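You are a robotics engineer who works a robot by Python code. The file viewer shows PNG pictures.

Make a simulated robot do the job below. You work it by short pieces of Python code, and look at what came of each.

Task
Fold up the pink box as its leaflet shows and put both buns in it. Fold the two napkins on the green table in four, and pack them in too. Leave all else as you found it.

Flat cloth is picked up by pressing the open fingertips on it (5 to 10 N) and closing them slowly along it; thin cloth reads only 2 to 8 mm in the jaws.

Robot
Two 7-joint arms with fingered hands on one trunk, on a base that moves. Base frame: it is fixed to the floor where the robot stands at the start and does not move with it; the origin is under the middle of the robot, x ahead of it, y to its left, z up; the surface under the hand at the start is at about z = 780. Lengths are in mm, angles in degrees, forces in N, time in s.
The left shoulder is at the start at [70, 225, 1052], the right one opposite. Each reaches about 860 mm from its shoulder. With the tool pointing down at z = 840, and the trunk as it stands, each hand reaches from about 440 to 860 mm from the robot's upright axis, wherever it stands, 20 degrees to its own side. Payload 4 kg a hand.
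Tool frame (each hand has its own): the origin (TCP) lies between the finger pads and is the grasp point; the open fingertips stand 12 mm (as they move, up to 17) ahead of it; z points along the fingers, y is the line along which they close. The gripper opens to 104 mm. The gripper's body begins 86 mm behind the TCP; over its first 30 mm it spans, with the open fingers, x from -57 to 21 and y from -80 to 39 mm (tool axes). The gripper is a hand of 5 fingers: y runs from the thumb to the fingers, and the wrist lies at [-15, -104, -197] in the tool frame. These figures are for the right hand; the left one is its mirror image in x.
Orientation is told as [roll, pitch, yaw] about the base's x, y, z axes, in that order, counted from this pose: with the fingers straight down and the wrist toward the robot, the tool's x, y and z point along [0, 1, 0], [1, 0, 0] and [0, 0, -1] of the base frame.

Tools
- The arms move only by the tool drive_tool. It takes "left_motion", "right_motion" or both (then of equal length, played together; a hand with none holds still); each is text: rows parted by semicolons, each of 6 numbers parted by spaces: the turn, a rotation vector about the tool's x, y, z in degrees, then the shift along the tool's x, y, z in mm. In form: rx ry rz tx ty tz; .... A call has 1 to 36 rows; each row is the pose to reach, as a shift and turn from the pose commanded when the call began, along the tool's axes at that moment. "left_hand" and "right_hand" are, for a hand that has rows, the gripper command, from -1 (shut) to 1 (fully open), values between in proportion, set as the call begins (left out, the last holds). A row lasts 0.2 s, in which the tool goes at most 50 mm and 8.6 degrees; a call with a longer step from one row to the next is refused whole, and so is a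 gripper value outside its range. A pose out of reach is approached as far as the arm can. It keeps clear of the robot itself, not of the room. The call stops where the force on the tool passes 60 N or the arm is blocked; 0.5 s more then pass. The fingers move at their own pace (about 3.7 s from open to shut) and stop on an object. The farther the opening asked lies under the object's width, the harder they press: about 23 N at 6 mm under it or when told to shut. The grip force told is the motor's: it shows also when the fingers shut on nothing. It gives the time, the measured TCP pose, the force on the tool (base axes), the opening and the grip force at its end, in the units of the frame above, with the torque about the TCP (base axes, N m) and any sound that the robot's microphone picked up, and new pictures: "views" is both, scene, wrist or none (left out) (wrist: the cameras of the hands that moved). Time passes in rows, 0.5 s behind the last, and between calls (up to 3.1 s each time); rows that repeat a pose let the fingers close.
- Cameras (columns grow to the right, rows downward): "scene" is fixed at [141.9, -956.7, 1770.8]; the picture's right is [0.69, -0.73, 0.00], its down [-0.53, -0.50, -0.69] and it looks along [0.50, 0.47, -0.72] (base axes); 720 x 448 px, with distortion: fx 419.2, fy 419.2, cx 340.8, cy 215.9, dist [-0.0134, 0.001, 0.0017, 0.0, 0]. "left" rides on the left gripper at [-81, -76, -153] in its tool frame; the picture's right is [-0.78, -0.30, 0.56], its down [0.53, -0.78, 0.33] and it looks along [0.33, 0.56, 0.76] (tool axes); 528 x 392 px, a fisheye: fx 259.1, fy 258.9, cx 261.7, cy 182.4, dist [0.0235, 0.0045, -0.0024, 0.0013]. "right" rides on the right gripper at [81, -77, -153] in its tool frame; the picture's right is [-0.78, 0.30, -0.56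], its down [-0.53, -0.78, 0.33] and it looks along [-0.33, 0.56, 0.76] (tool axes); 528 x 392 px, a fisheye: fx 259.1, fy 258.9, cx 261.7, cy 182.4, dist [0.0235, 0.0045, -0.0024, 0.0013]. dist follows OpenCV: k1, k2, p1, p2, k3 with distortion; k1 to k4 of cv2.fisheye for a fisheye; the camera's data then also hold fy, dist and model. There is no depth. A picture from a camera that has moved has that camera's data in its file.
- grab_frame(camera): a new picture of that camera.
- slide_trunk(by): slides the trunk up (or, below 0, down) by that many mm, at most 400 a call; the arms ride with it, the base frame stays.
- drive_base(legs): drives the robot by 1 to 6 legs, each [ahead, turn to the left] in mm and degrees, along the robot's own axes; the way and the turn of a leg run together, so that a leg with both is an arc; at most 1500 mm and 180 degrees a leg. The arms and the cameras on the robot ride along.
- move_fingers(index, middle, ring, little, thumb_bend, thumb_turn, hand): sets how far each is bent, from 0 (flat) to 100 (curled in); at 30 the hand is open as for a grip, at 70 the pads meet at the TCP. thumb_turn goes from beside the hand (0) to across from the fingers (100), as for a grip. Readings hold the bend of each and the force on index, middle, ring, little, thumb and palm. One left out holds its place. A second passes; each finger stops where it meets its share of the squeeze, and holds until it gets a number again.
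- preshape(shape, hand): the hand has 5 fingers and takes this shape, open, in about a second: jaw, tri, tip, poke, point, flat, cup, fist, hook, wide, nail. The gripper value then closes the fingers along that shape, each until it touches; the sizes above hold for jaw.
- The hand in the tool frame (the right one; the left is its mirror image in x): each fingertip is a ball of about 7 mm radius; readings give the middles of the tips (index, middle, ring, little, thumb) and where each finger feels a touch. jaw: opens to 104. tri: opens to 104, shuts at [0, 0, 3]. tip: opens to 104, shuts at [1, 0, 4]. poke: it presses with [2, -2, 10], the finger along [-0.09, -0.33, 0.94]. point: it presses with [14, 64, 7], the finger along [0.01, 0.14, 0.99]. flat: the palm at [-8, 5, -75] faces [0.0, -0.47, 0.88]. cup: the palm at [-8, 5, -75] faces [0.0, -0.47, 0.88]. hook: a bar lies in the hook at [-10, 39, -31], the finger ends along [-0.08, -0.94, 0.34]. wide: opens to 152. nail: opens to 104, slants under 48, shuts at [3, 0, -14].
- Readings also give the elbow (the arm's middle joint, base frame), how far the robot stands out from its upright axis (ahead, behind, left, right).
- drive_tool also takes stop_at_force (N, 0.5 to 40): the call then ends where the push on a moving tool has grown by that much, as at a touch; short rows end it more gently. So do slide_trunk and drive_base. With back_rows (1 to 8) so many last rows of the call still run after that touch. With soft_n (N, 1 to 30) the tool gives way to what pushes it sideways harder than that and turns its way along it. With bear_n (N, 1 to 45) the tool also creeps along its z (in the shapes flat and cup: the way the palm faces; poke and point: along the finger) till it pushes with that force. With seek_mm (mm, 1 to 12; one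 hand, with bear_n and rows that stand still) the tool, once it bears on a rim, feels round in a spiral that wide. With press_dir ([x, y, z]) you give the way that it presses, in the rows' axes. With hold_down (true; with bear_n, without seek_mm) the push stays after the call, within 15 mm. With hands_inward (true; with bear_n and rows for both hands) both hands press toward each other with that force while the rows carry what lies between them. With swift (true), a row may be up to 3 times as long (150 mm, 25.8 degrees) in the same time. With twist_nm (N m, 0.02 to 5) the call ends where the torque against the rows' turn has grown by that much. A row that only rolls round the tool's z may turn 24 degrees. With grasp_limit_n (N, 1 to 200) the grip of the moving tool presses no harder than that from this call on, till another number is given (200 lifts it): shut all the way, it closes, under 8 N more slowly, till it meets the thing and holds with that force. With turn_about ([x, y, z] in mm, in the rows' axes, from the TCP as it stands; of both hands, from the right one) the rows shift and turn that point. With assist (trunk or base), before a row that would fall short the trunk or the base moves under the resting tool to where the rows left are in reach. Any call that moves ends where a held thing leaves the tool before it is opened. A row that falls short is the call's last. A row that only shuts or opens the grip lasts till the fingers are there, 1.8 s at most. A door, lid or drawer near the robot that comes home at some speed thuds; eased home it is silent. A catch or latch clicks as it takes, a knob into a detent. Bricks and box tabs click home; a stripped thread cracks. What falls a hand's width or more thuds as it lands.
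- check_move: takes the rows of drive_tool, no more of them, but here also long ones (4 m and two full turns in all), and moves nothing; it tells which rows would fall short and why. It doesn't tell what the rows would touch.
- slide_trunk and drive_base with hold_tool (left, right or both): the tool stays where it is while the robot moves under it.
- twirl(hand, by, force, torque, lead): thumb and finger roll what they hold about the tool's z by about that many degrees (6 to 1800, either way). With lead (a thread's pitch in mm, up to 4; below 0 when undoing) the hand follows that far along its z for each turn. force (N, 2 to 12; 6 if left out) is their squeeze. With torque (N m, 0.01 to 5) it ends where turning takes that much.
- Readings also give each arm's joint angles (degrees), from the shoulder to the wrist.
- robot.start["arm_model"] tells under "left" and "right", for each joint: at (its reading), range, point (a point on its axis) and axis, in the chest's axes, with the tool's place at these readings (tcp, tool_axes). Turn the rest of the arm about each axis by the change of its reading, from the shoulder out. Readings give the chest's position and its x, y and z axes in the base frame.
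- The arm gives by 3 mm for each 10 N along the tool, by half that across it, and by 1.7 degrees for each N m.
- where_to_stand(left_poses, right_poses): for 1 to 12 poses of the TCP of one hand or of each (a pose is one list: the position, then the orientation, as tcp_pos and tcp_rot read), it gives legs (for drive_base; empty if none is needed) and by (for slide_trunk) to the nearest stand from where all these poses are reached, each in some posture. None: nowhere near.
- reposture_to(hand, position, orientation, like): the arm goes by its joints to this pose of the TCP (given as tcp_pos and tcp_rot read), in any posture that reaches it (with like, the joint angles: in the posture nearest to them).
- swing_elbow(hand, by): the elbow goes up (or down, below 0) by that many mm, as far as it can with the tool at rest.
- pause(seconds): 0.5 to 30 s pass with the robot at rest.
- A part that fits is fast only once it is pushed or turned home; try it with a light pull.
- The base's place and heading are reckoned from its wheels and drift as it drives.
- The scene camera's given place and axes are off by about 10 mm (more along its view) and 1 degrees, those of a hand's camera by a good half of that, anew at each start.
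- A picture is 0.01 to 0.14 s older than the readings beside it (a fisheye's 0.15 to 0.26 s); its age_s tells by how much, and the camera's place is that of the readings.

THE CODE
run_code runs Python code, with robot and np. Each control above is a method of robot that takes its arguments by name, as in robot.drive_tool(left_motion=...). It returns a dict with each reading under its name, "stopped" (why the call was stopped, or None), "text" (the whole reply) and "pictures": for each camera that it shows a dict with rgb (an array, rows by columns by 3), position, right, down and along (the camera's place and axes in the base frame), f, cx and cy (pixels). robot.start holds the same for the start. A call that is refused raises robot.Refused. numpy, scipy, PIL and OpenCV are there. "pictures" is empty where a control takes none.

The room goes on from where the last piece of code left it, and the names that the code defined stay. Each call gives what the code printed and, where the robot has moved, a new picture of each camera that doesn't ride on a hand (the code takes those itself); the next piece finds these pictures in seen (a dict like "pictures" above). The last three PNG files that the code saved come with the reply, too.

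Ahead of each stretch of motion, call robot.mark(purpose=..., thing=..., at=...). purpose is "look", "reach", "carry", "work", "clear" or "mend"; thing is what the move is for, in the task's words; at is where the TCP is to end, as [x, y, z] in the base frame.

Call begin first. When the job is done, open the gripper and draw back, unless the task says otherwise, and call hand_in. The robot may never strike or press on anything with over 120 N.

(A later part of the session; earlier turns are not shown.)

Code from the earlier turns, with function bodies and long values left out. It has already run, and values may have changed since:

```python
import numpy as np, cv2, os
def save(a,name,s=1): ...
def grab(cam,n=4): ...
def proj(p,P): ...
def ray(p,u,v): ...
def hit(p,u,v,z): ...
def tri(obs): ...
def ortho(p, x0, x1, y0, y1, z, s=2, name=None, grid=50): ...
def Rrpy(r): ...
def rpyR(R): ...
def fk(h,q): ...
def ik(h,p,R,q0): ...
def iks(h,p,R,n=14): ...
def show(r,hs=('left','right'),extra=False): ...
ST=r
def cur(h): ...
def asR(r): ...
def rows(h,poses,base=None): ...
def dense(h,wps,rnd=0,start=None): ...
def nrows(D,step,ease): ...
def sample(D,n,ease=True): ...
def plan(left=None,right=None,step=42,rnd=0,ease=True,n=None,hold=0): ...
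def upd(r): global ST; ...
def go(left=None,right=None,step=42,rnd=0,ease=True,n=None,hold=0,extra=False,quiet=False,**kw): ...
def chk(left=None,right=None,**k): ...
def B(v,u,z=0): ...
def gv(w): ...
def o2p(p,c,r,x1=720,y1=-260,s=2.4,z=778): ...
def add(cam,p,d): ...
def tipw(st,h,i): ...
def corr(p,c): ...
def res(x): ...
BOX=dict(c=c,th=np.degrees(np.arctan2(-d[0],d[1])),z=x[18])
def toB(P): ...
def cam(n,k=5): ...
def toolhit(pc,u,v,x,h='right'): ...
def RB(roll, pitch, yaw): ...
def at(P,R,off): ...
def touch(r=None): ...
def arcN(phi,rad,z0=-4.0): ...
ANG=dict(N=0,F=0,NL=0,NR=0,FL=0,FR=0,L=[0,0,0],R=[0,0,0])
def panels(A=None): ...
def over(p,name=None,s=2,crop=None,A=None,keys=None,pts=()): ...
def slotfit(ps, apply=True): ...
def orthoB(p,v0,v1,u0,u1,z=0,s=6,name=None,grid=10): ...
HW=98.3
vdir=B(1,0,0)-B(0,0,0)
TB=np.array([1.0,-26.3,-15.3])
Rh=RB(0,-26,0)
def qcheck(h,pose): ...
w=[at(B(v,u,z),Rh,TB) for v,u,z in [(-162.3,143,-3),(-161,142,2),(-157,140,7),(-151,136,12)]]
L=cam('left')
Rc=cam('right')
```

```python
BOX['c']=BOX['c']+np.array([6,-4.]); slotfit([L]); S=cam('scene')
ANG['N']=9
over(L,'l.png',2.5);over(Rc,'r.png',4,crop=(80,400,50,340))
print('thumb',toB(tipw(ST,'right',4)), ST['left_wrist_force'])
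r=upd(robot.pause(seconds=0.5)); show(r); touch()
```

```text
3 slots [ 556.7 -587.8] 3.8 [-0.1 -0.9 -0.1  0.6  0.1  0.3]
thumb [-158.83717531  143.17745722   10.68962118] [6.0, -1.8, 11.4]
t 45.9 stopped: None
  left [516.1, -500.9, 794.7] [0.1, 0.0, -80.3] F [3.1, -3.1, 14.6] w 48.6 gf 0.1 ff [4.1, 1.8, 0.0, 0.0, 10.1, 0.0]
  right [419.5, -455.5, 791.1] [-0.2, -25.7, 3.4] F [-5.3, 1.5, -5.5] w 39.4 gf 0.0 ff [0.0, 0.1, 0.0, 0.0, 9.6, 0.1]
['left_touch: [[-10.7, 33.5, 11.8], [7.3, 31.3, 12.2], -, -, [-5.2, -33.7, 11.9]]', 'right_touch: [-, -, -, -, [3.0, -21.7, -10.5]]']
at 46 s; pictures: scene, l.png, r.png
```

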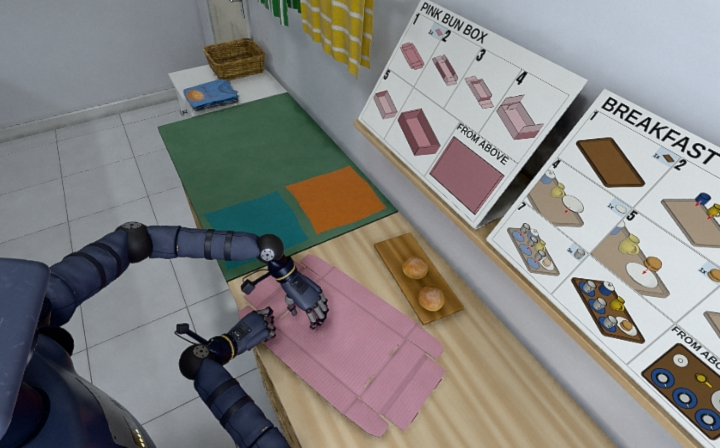

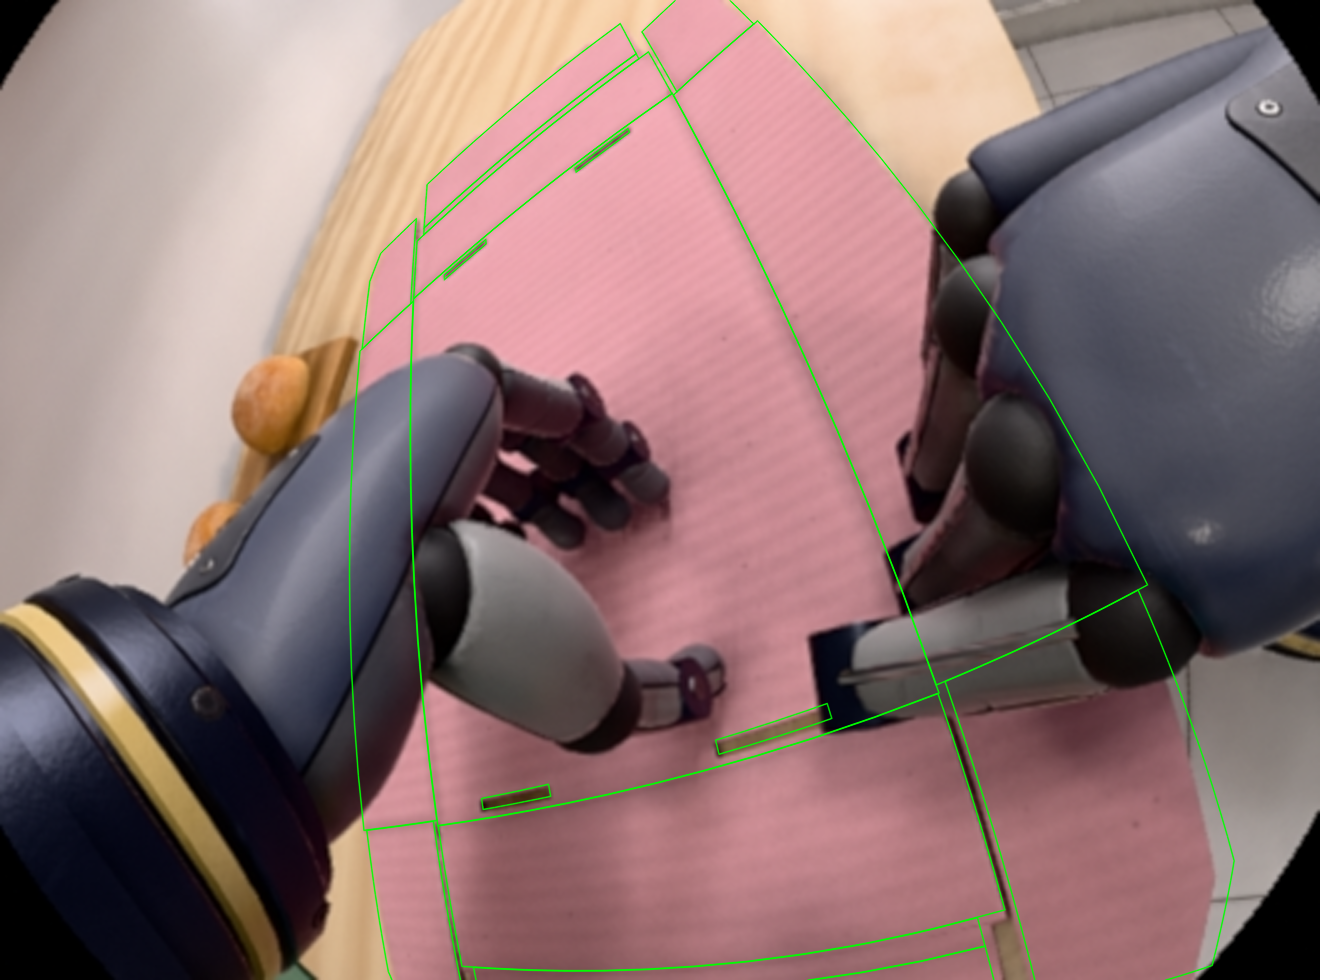

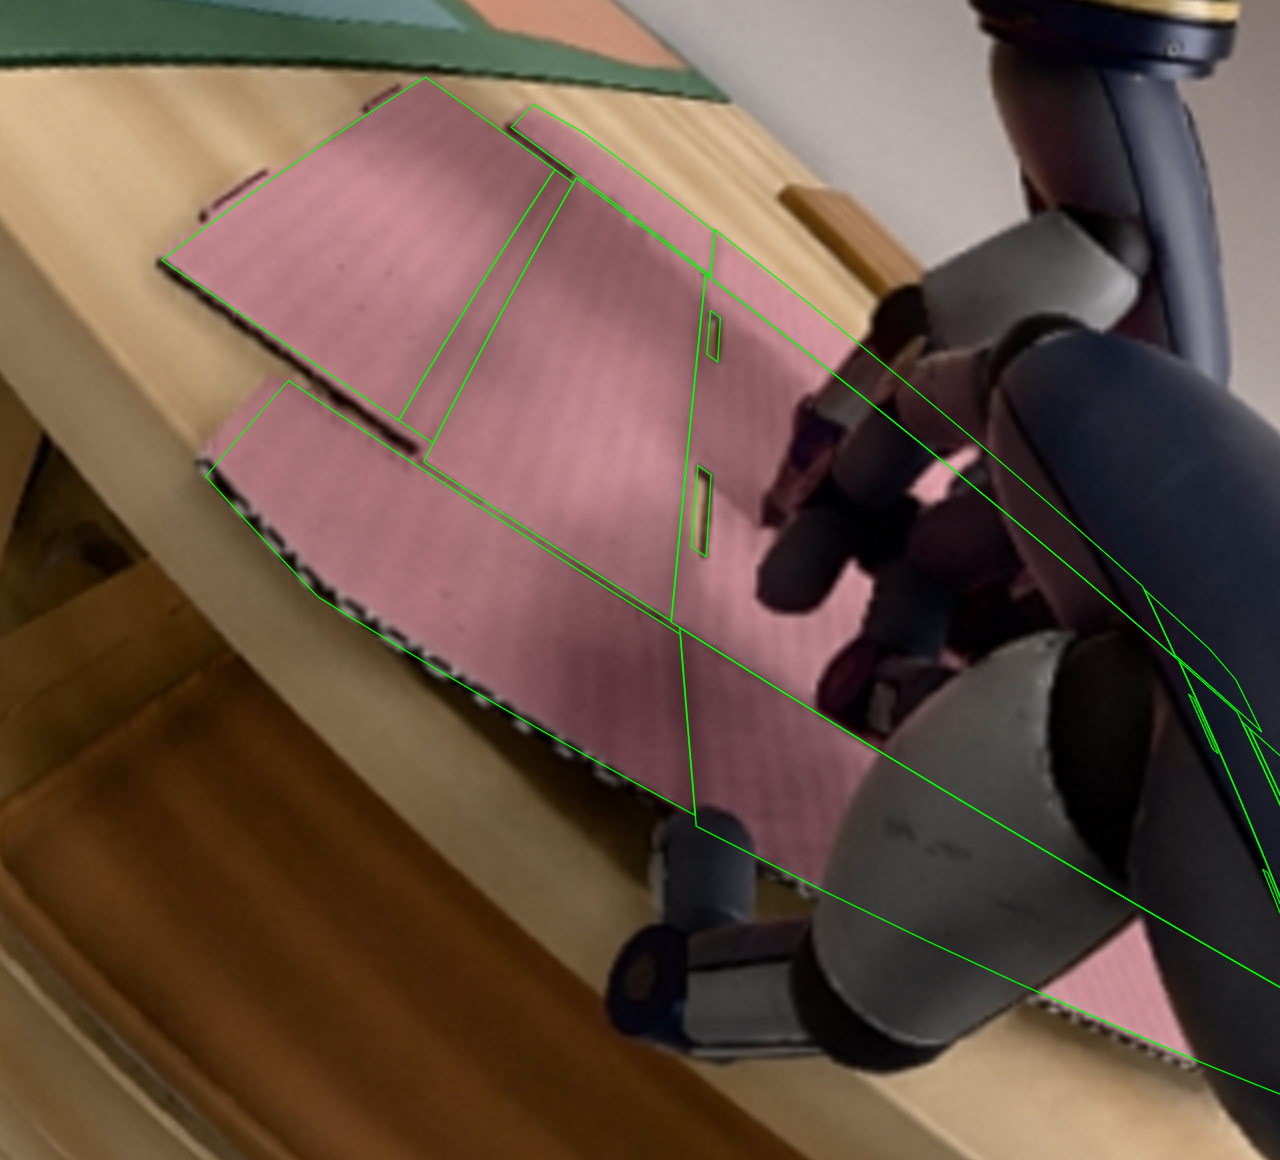

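```python
robot.mark(purpose='work',thing='floor of the pink box (hold it down)',at=cur('left')[0].tolist())
r=upd(robot.drive_tool(left_motion='0 0 0 0 0 0;0 0 0 0 0 0;0 0 0 0 0 0',bear_n=24,hold_down=True)); show(r)
p,R=cur('right')
def edge(phi,sv=-1,rad=57.5): return B(sv*(HW+rad*np.cos(np.radians(phi))),0,-1+rad*np.sin(np.radians(phi)))
w=[(p+edge(a)-edge(9),R) for a in range(12,46,3)]
chk(right=w,step=6)
```

```text
t 47.1 stopped: None
  left [516.1, -502.5, 795.0] [0.2, -0.2, -80.2] F [2.5, -3.4, 25.3] w 49.6 gf 0.1 ff [6.1, 0.0, 0.1, 0.1, 16.5, 0.0]
  right [419.5, -455.8, 791.4] [-0.2, -25.8, 3.4] F [-4.7, 1.7, -4.9] w 37.1 gf 0.1 ff [0.0, 0.0, 0.0, 0.0, 8.7, 0.1]
  > left joints allow a turn about the tool's z of: [130.0, -200.0]
every row is in reach
right fingertips at the last pose, as now bent (base frame): [[455.0, -453.0, 849.0], [414.0, -465.0, 865.0], [409.0, -482.0, 871.0], [406.0, -493.0, 877.0], [407.0, -454.0, 826.0]]
at 47 s; pictures: scene
```

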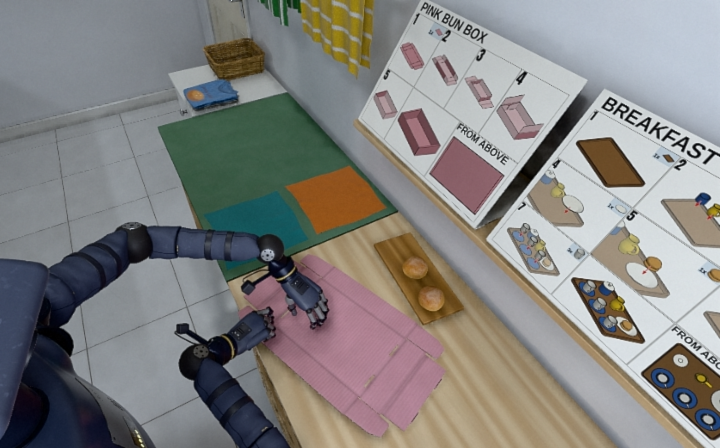

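```python
w=[(p+edge(a,rad=57.5-min(1.5,(a-9)*.2))-edge(9),R) for a in range(12,46,3)]
robot.mark(purpose='work',thing='near long wall of the pink box',at=w[-1][0].tolist())
r=go(right=w,step=6,extra=True); touch(); show(r,['left'])
print('thumb',toB(tipw(ST,'right',4)))
L=cam('left');Rc=cam('right');slotfit([L]);ANG['N']=44;over(L,'l.png',2.5);over(Rc,'r.png',2.5)
```

```text
t 49.2 stopped: None
  right [436.1, -455.5, 821.8] [-0.4, -25.8, 3.7] F [-5.8, -0.8, -5.8] w 40.1 gf 0.1 ff [0.0, 0.0, 0.0, 0.1, 8.4, 0.1]
    tips [[0.5, 25.6, -13.9], [-8.9, -4.1, -47.3], [-25.4, -6.4, -55.1], [-36.1, -7.8, -62.1], [4.1, -25.7, -16.0]] bend [66.0, 93.0, 95.0, 96.0, 47.0, 100.0] q [38.0, -0.5, -83.2, 97.4, -24.0, -91.4, 78.7] elb [245.0, -788.0, 913.0]
  > right joints allow a turn about the tool's z of: [20.0, -110.0]
['left_touch: [[-10.5, 28.5, 11.7], -, -, -, [-3.1, -34.8, 10.9]]', 'right_touch: [-, -, -, -, [3.6, -20.2, -9.7]]']
t 49.2 stopped: None
  left [515.9, -500.9, 794.4] [0.2, -0.2, -80.2] F [-0.1, -0.1, 24.5] w 46.9 gf 0.9 ff [7.2, 0.0, 0.1, 0.1, 16.4, 0.0]
  > right joints allow a turn about the tool's z of: [20.0, -110.0]
thumb [-141.69323025  144.22818894   42.28049693]
3 slots [ 559.2 -588.8] 3.58 [-0.1 -1.3 -0.7  0.8  0.8  0.5]
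at 49 s; pictures: scene, l.png, r.png
```

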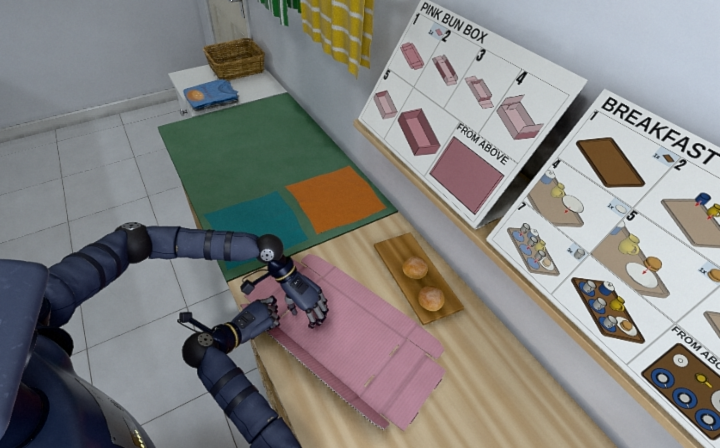

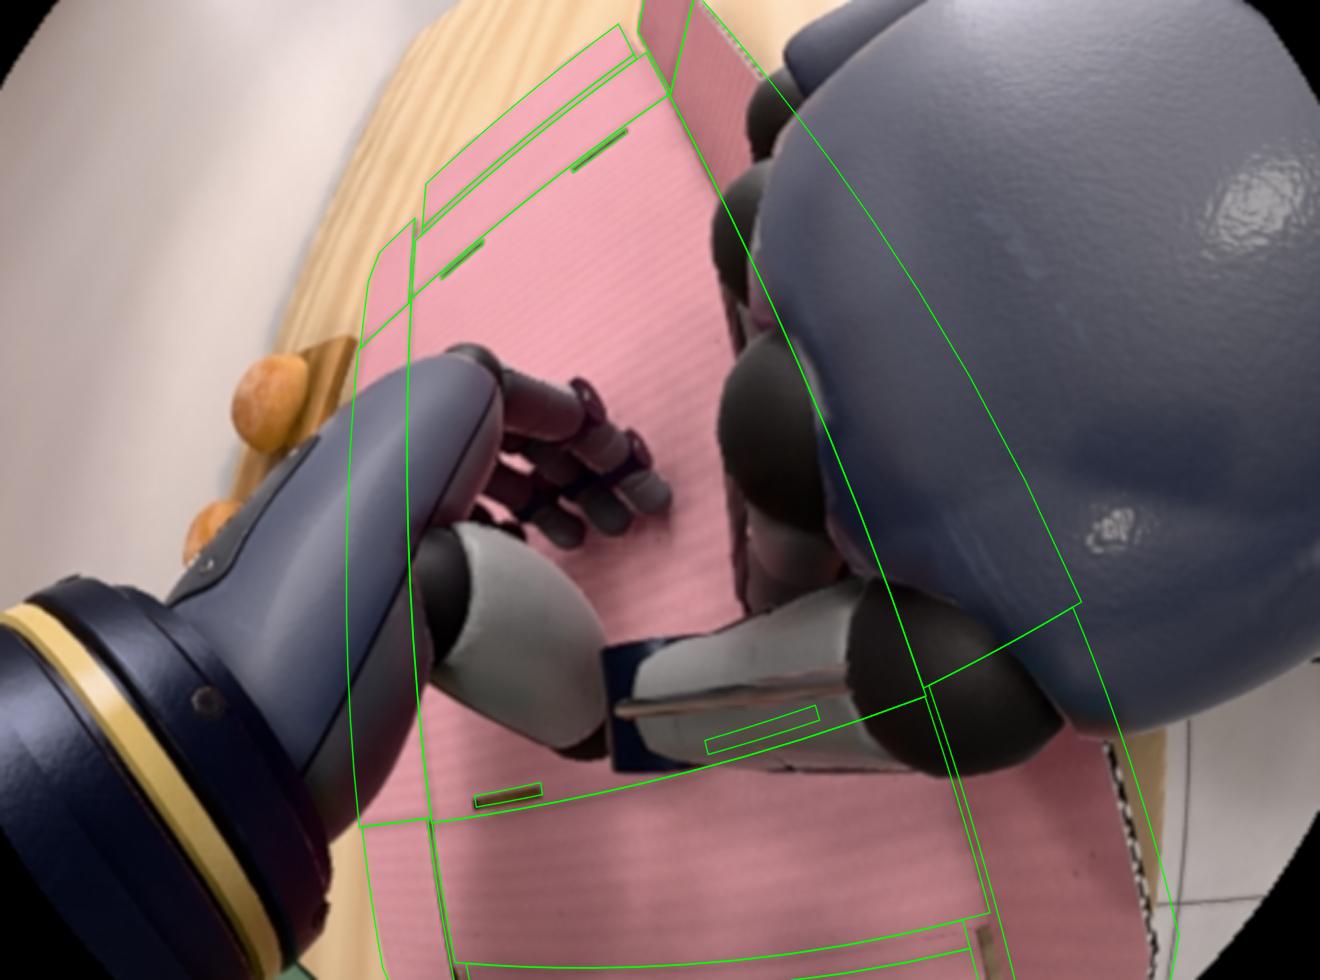

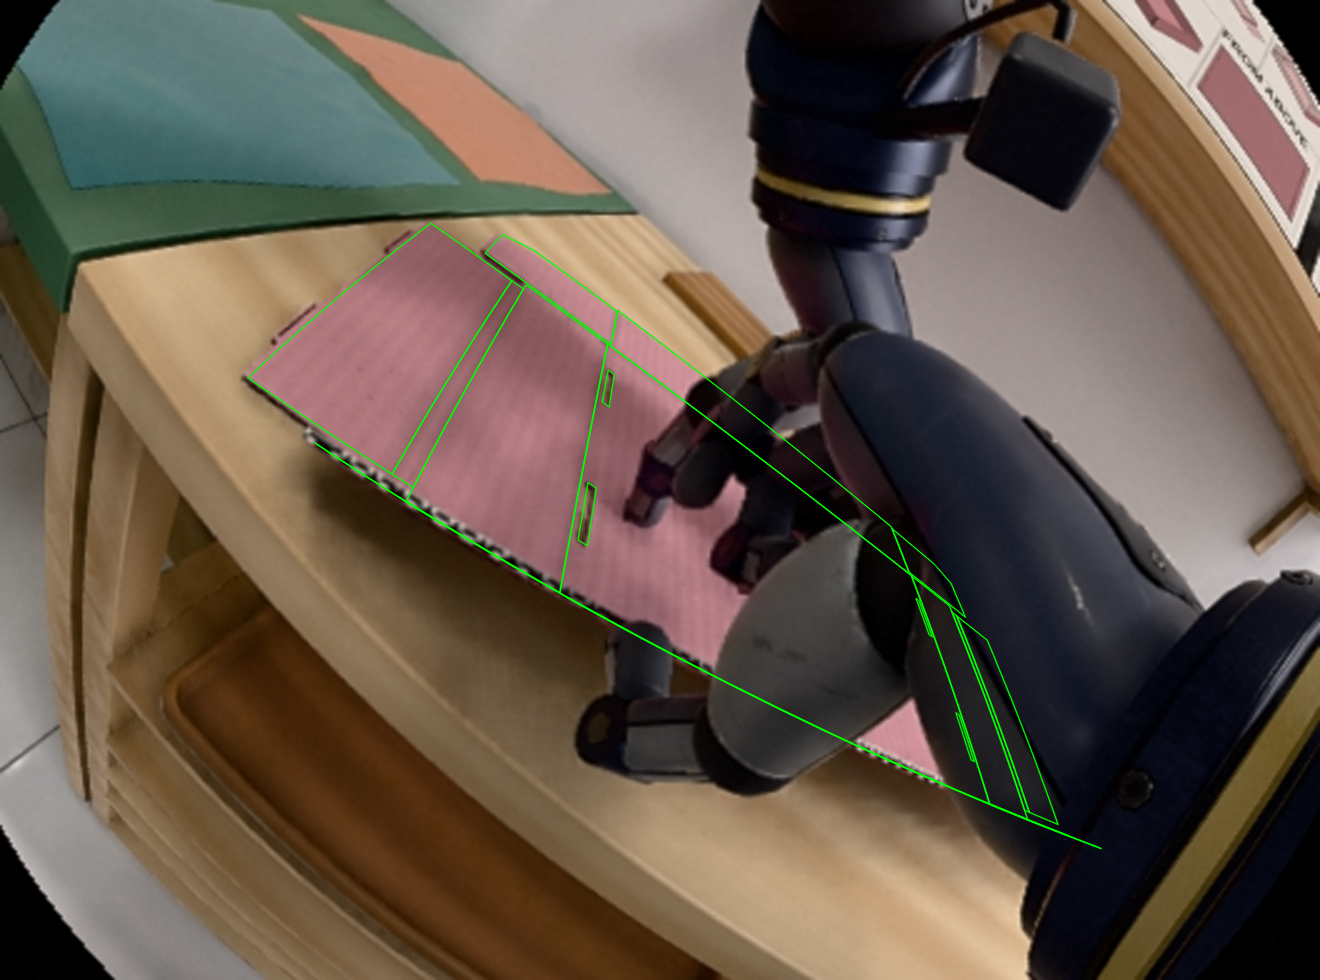

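```python
TB=np.array([1.6,-26.7,-15.3])
Rh2=RB(0,-18,0)
w=[at(B(-152,143,30),Rh,TB),at(B(-166,135,20),Rh,TB),at(B(-168,60,14),Rh2,TB),at(B(-165,0,11),Rh2,TB)]
robot.mark(purpose='reach',thing='near long wall of the pink box',at=w[-1][0].tolist())
r=go(right=w,step=25,rnd=3,extra=True); touch(); show(r,['left'])
print('thumb',toB(tipw(ST,'right',4)))
L=cam('left');Rc=cam('right');slotfit([L]);ANG['N']=25;over(L,'l.png',2.5);over(Rc,'r.png',2.5)
```

```text
t 52.2 stopped: None
  right [427.4, -597.6, 788.5] [0.1, -18.1, 3.5] F [0.4, 0.8, -0.8] w 37.7 gf 0.0 ff [0.0, 0.1, 0.0, 0.1, 0.0, 0.1]
    tips [[0.5, 25.6, -13.9], [-8.9, -4.1, -47.3], [-25.4, -6.4, -55.1], [-36.1, -7.8, -62.1], [1.6, -26.5, -15.2]] bend [66.0, 93.0, 95.0, 96.0, 45.0, 100.0] q [35.0, 24.2, -79.3, 115.5, -14.8, -85.4, 78.4] elb [219.9, -928.0, 921.0]
  > right joints allow a turn about the tool's z of: [60.0, -90.0]
['left_touch: [[-11.1, 29.4, 11.2], [7.6, 30.8, 11.3], -, -, [-2.7, -35.0, 10.0]]']
t 52.2 stopped: None
  left [516.0, -501.2, 794.3] [0.2, 0.2, -80.2] F [1.2, 0.6, 24.7] w 48.3 gf 0.7 ff [3.5, 1.2, 0.0, 0.1, 18.4, 0.1]
  > right joints allow a turn about the tool's z of: [60.0, -90.0]
thumb [-162.02756871    1.1125872    12.00450292]
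3 slots [ 558.5 -586.7] 3.56 [ 0.1 -0.1 -0.2  0.2  0.2 -0.2]
at 52 s; pictures: scene, l.png, r.png
```

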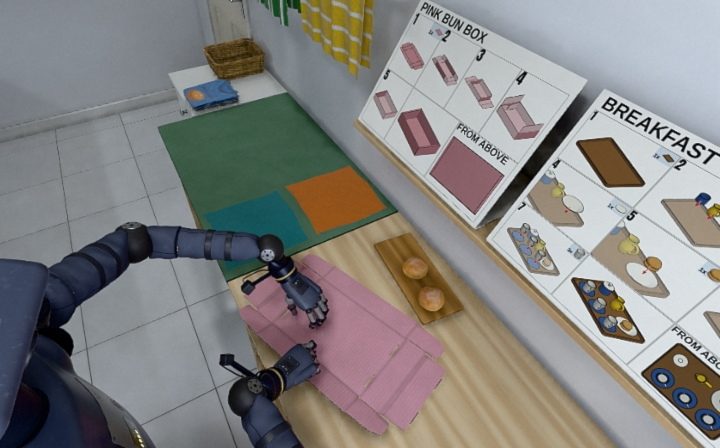

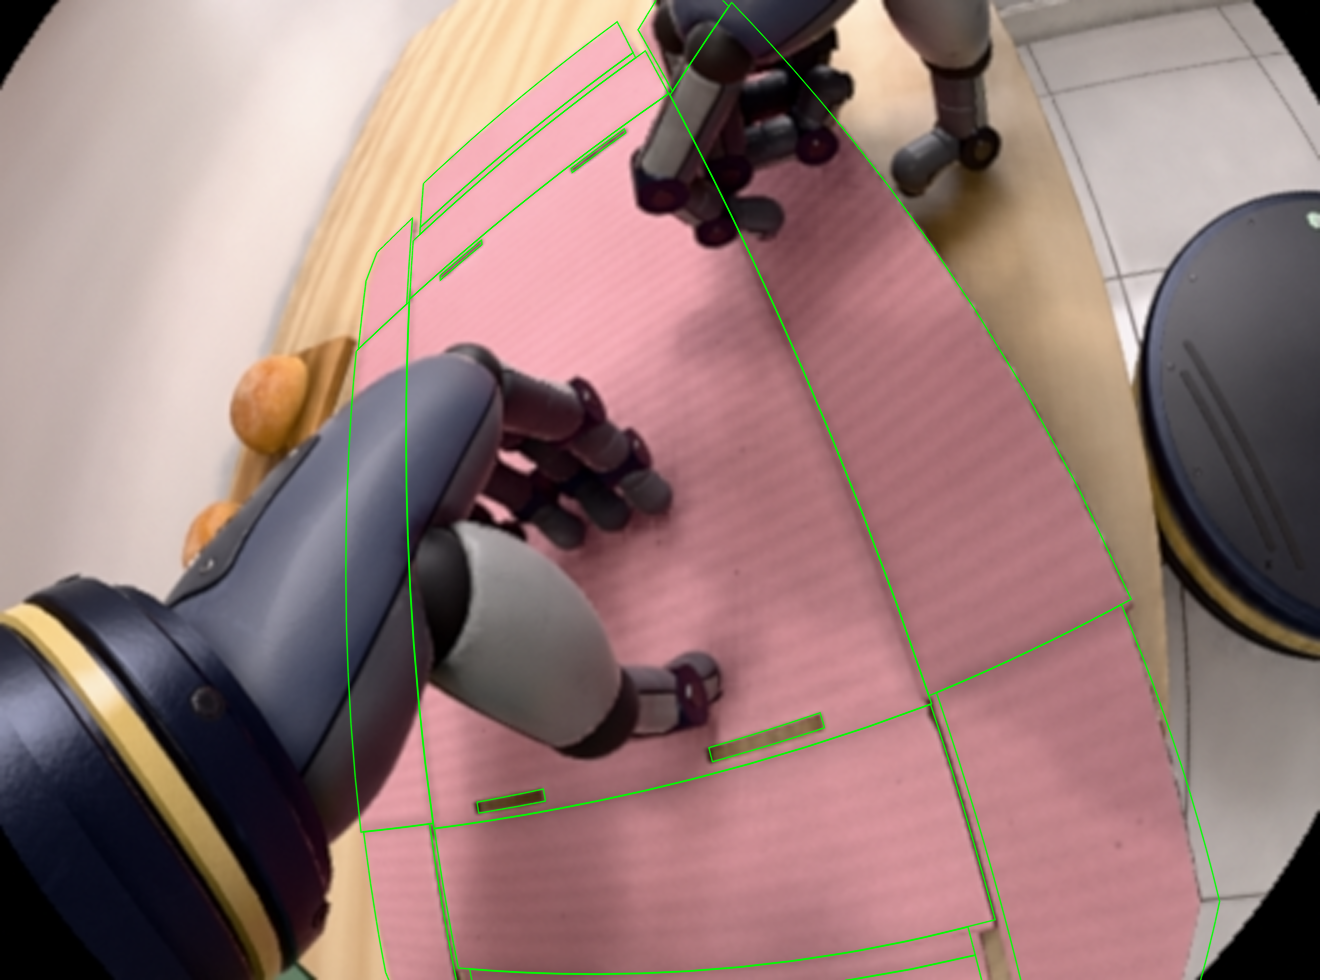

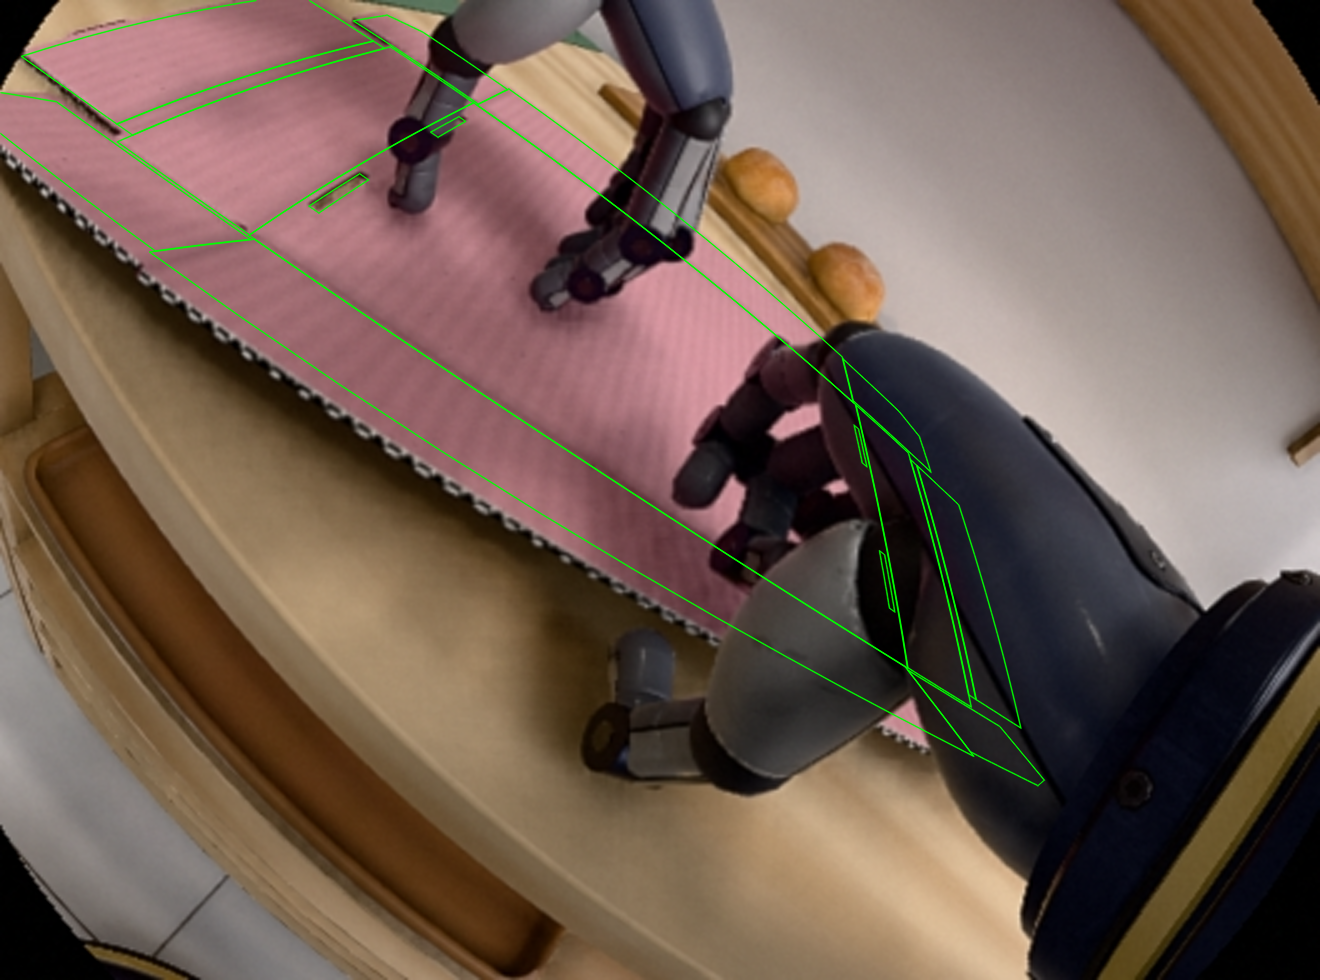

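```python
def wallang(p,u,v,sv=-1,rad=57.5,sc=2.5):
    d=ray(p,(u+.5)/sc-.5,(v+.5)/sc-.5); o=toB(p['position']); e=toB(p['position']+d)-o
    a=np.array([o[0]-sv*HW,o[2]]);b=np.array([e[0],e[2]]); A=b@b;Bq=2*a@b;C=a@a-rad**2; D=Bq*Bq-4*A*C
    if D<0: return None
    return [round(float(np.degrees(np.arctan2((a+t*b)[1],sv*(a+t*b)[0]))),1) for t in ((-Bq-D**.5)/2/A,(-Bq+D**.5)/2/A)]
print(wallang(Rc,400,448),wallang(Rc,600,572),wallang(Rc,200,308))
def ballarc(phi,r,u,sv=-1,off=9.5):
    a=np.radians(phi); return B(sv*(HW+r*np.cos(a)+off*np.sin(a)),u,r*np.sin(a)-off*np.cos(a))
for a,r_ in [(18,55),(25,51),(35,49),(60,48),(90,48),(122,48)]: print(a,toB(ballarc(a,r_,0)).round(1))
w=[at(B(-155,0,7.5),Rh2,TB),at(ballarc(21,52,0),Rh2,TB),at(ballarc(28,50,0),Rh2,TB)]+[at(ballarc(a,49,0),RB(0,-18+(a-35)*.1,0),TB) for a in range(35,126,5)]
chk(right=w,step=9)
```

```text
[20.4, -104.5] [20.0, -103.8] [21.3, -106.1]
18 [-153.5   -0.     8. ]
25 [-148.5   -0.    12.9]
35 [-143.9    0.    20.3]
60 [-130.5    0.    36.8]
90 [-107.8   -0.    48. ]
122 [-80.9   0.   45.7]
every row is in reach
right fingertips at the last pose, as now bent (base frame): [[533.0, -589.0, 835.0], [499.0, -601.0, 863.0], [496.0, -618.0, 871.0], [495.0, -629.0, 877.0], [481.0, -592.0, 828.0]]
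at 52 s; pictures: scene
```

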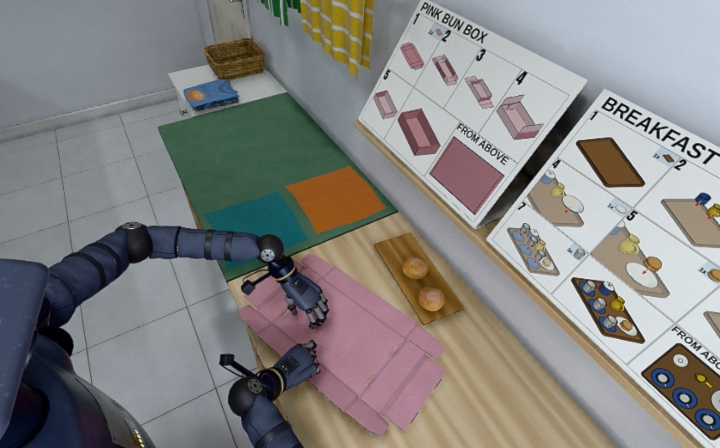

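```python
w=[at(B(-155,0,7.8),Rh2,TB),at(ballarc(22,53,0),Rh2,TB),at(ballarc(28,52,0),Rh2,TB)]+[at(ballarc(a,52-(a-28)*.06,0),RB(0,-18+(a-35)*.1,0),TB) for a in range(35,126,5)]
robot.mark(purpose='work',thing='near long wall of the pink box',at=w[-1][0].tolist())
r=go(right=w,step=9,extra=True); touch(); show(r,['left'])
print('thumb',toB(tipw(ST,'right',4)))
L=cam('left');Rc=cam('right');slotfit([L]);ANG['N']=120;over(L,'l.png',2.5);over(Rc,'r.png',2.5)
```

```text
t 55.3 stopped: None
  right [506.4, -591.6, 816.7] [0.2, -9.1, 4.0] F [-8.2, -0.9, 2.3] w 37.4 gf 0.1 ff [0.1, 0.1, 0.0, 0.0, 6.3, 0.0]
    tips [[0.5, 25.6, -13.9], [-8.9, -4.1, -47.3], [-25.4, -6.4, -55.1], [-36.1, -7.8, -62.1], [1.6, -26.5, -15.2]] bend [66.0, 93.0, 95.0, 96.0, 45.0, 100.0] q [44.7, 19.6, -69.5, 103.6, 6.7, -82.0, 67.3] elb [268.0, -904.0, 951.0]
  > right joints allow a turn about the tool's z of: [60.0, -230.0]
['left_touch: [[-9.4, 31.1, 11.5], [5.7, 29.6, 10.8], -, -, [-2.9, -34.2, 11.4]]', 'right_touch: [-, -, -, -, [-1.9, -21.2, -7.9]]']
t 55.3 stopped: None
  left [516.6, -501.2, 794.4] [0.4, 0.1, -80.1] F [4.1, -0.1, 23.9] w 49.0 gf 0.4 ff [3.2, 0.6, 0.0, 0.0, 18.1, 0.1]
  > right joints allow a turn about the tool's z of: [60.0, -230.0]
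thumb [-80.84035565  -0.32010869  44.80988124]
1 slots [ 559.  -584.7] 3.56 [0. 0.]
at 55 s; pictures: scene, l.png, r.png
```

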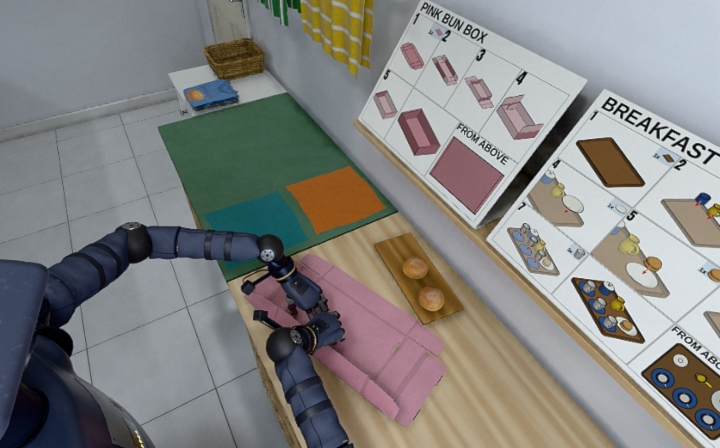

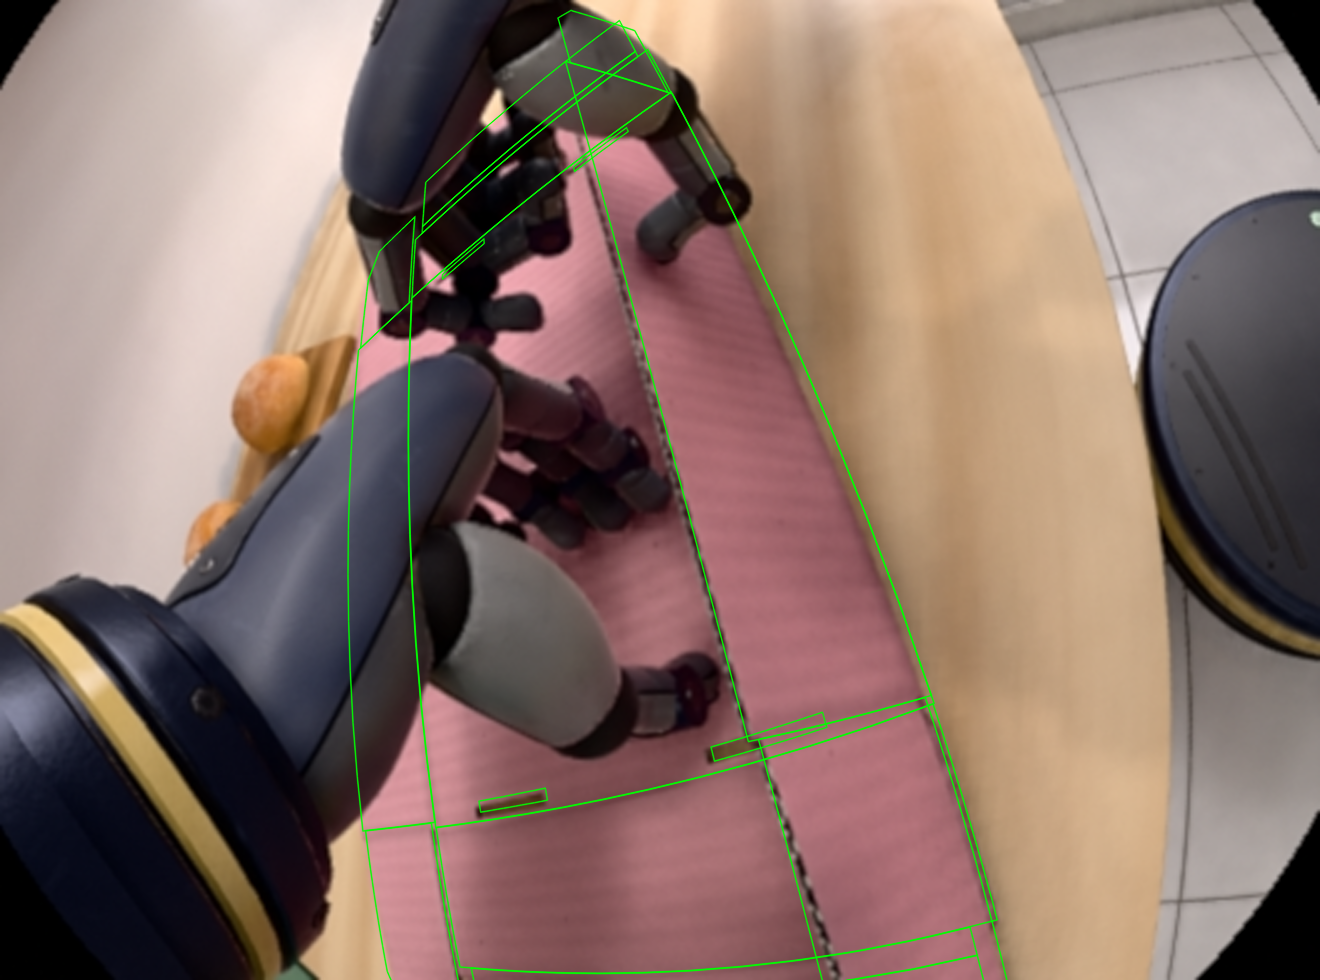

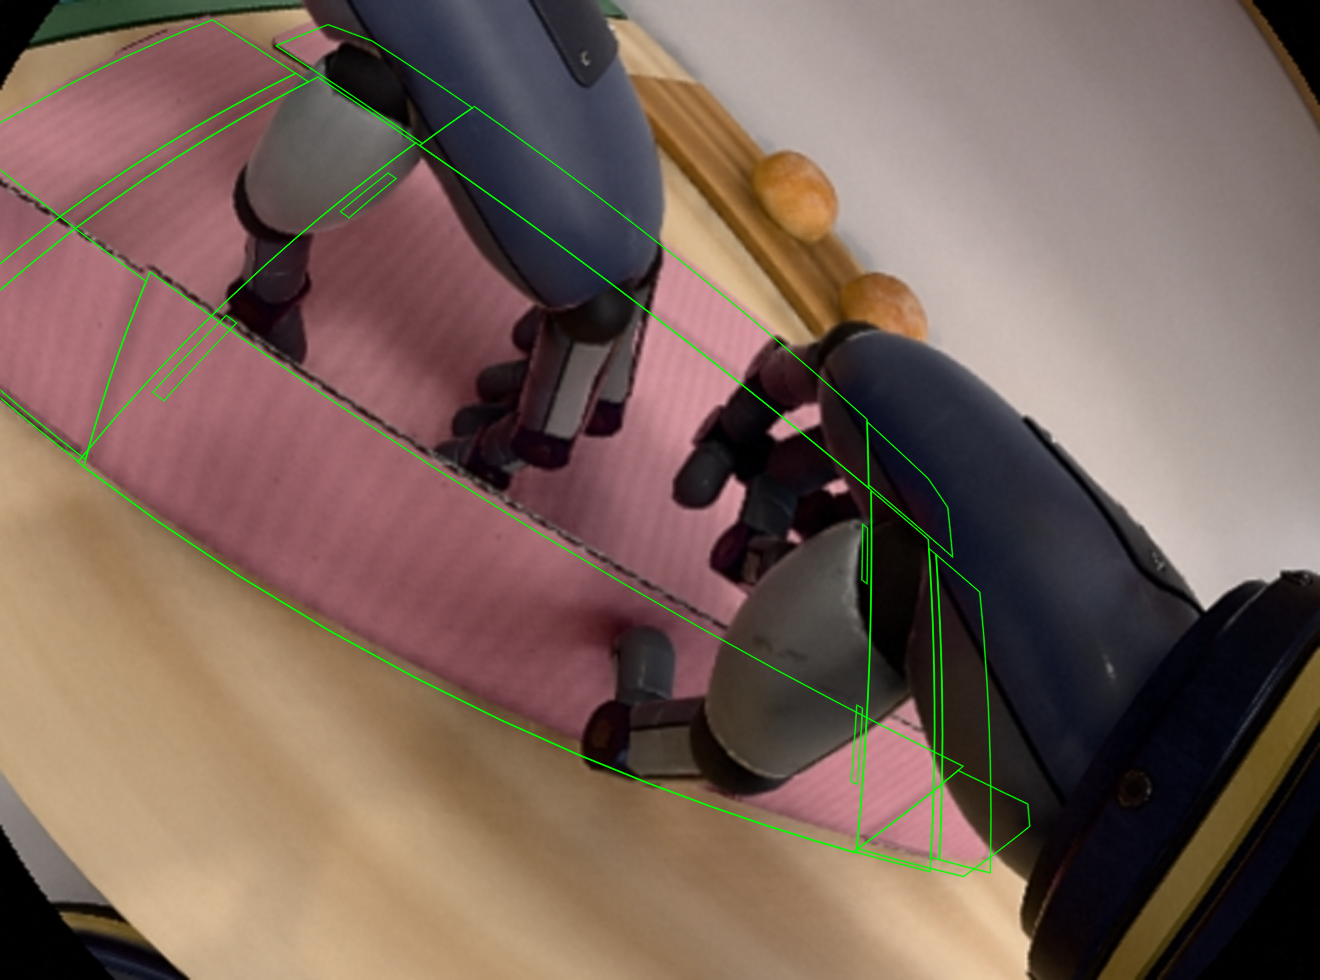

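```python
R=cur('right')[1]
w=[at(ballarc(105,48,0),R,TB),at(ballarc(90,52,0),R,TB),at(B(-116,-5,58),R,TB)]
robot.mark(purpose='clear',thing='near long wall of the pink box',at=w[-1][0].tolist())
r=go(right=w,step=14,rnd=2); touch()
L=cam('left');Rc=cam('right');slotfit([L]);ANG['N']=92;over(L,'l.png',2.5);over(Rc,'r.png',2.5)
```

```text
t 56.5 stopped: None
  right [473.3, -597.9, 828.6] [0.2, -9.3, 3.8] F [1.1, 1.2, -2.8] w 37.1 gf 0.1 ff [0.1, 0.0, 0.0, 0.0, 1.1, 0.0]
  > right joints allow a turn about the tool's z of: [50.0, -240.0]
['left_touch: [[-8.6, 31.3, 11.1], [5.8, 30.3, 10.4], -, -, [-2.8, -34.9, 11.5]]', 'right_touch: [-, -, -, -, [2.1, -19.6, -13.1]]']
1 slots [ 559.  -584.7] 3.54 [-0. -0.]
at 57 s; pictures: scene, l.png, r.png
```

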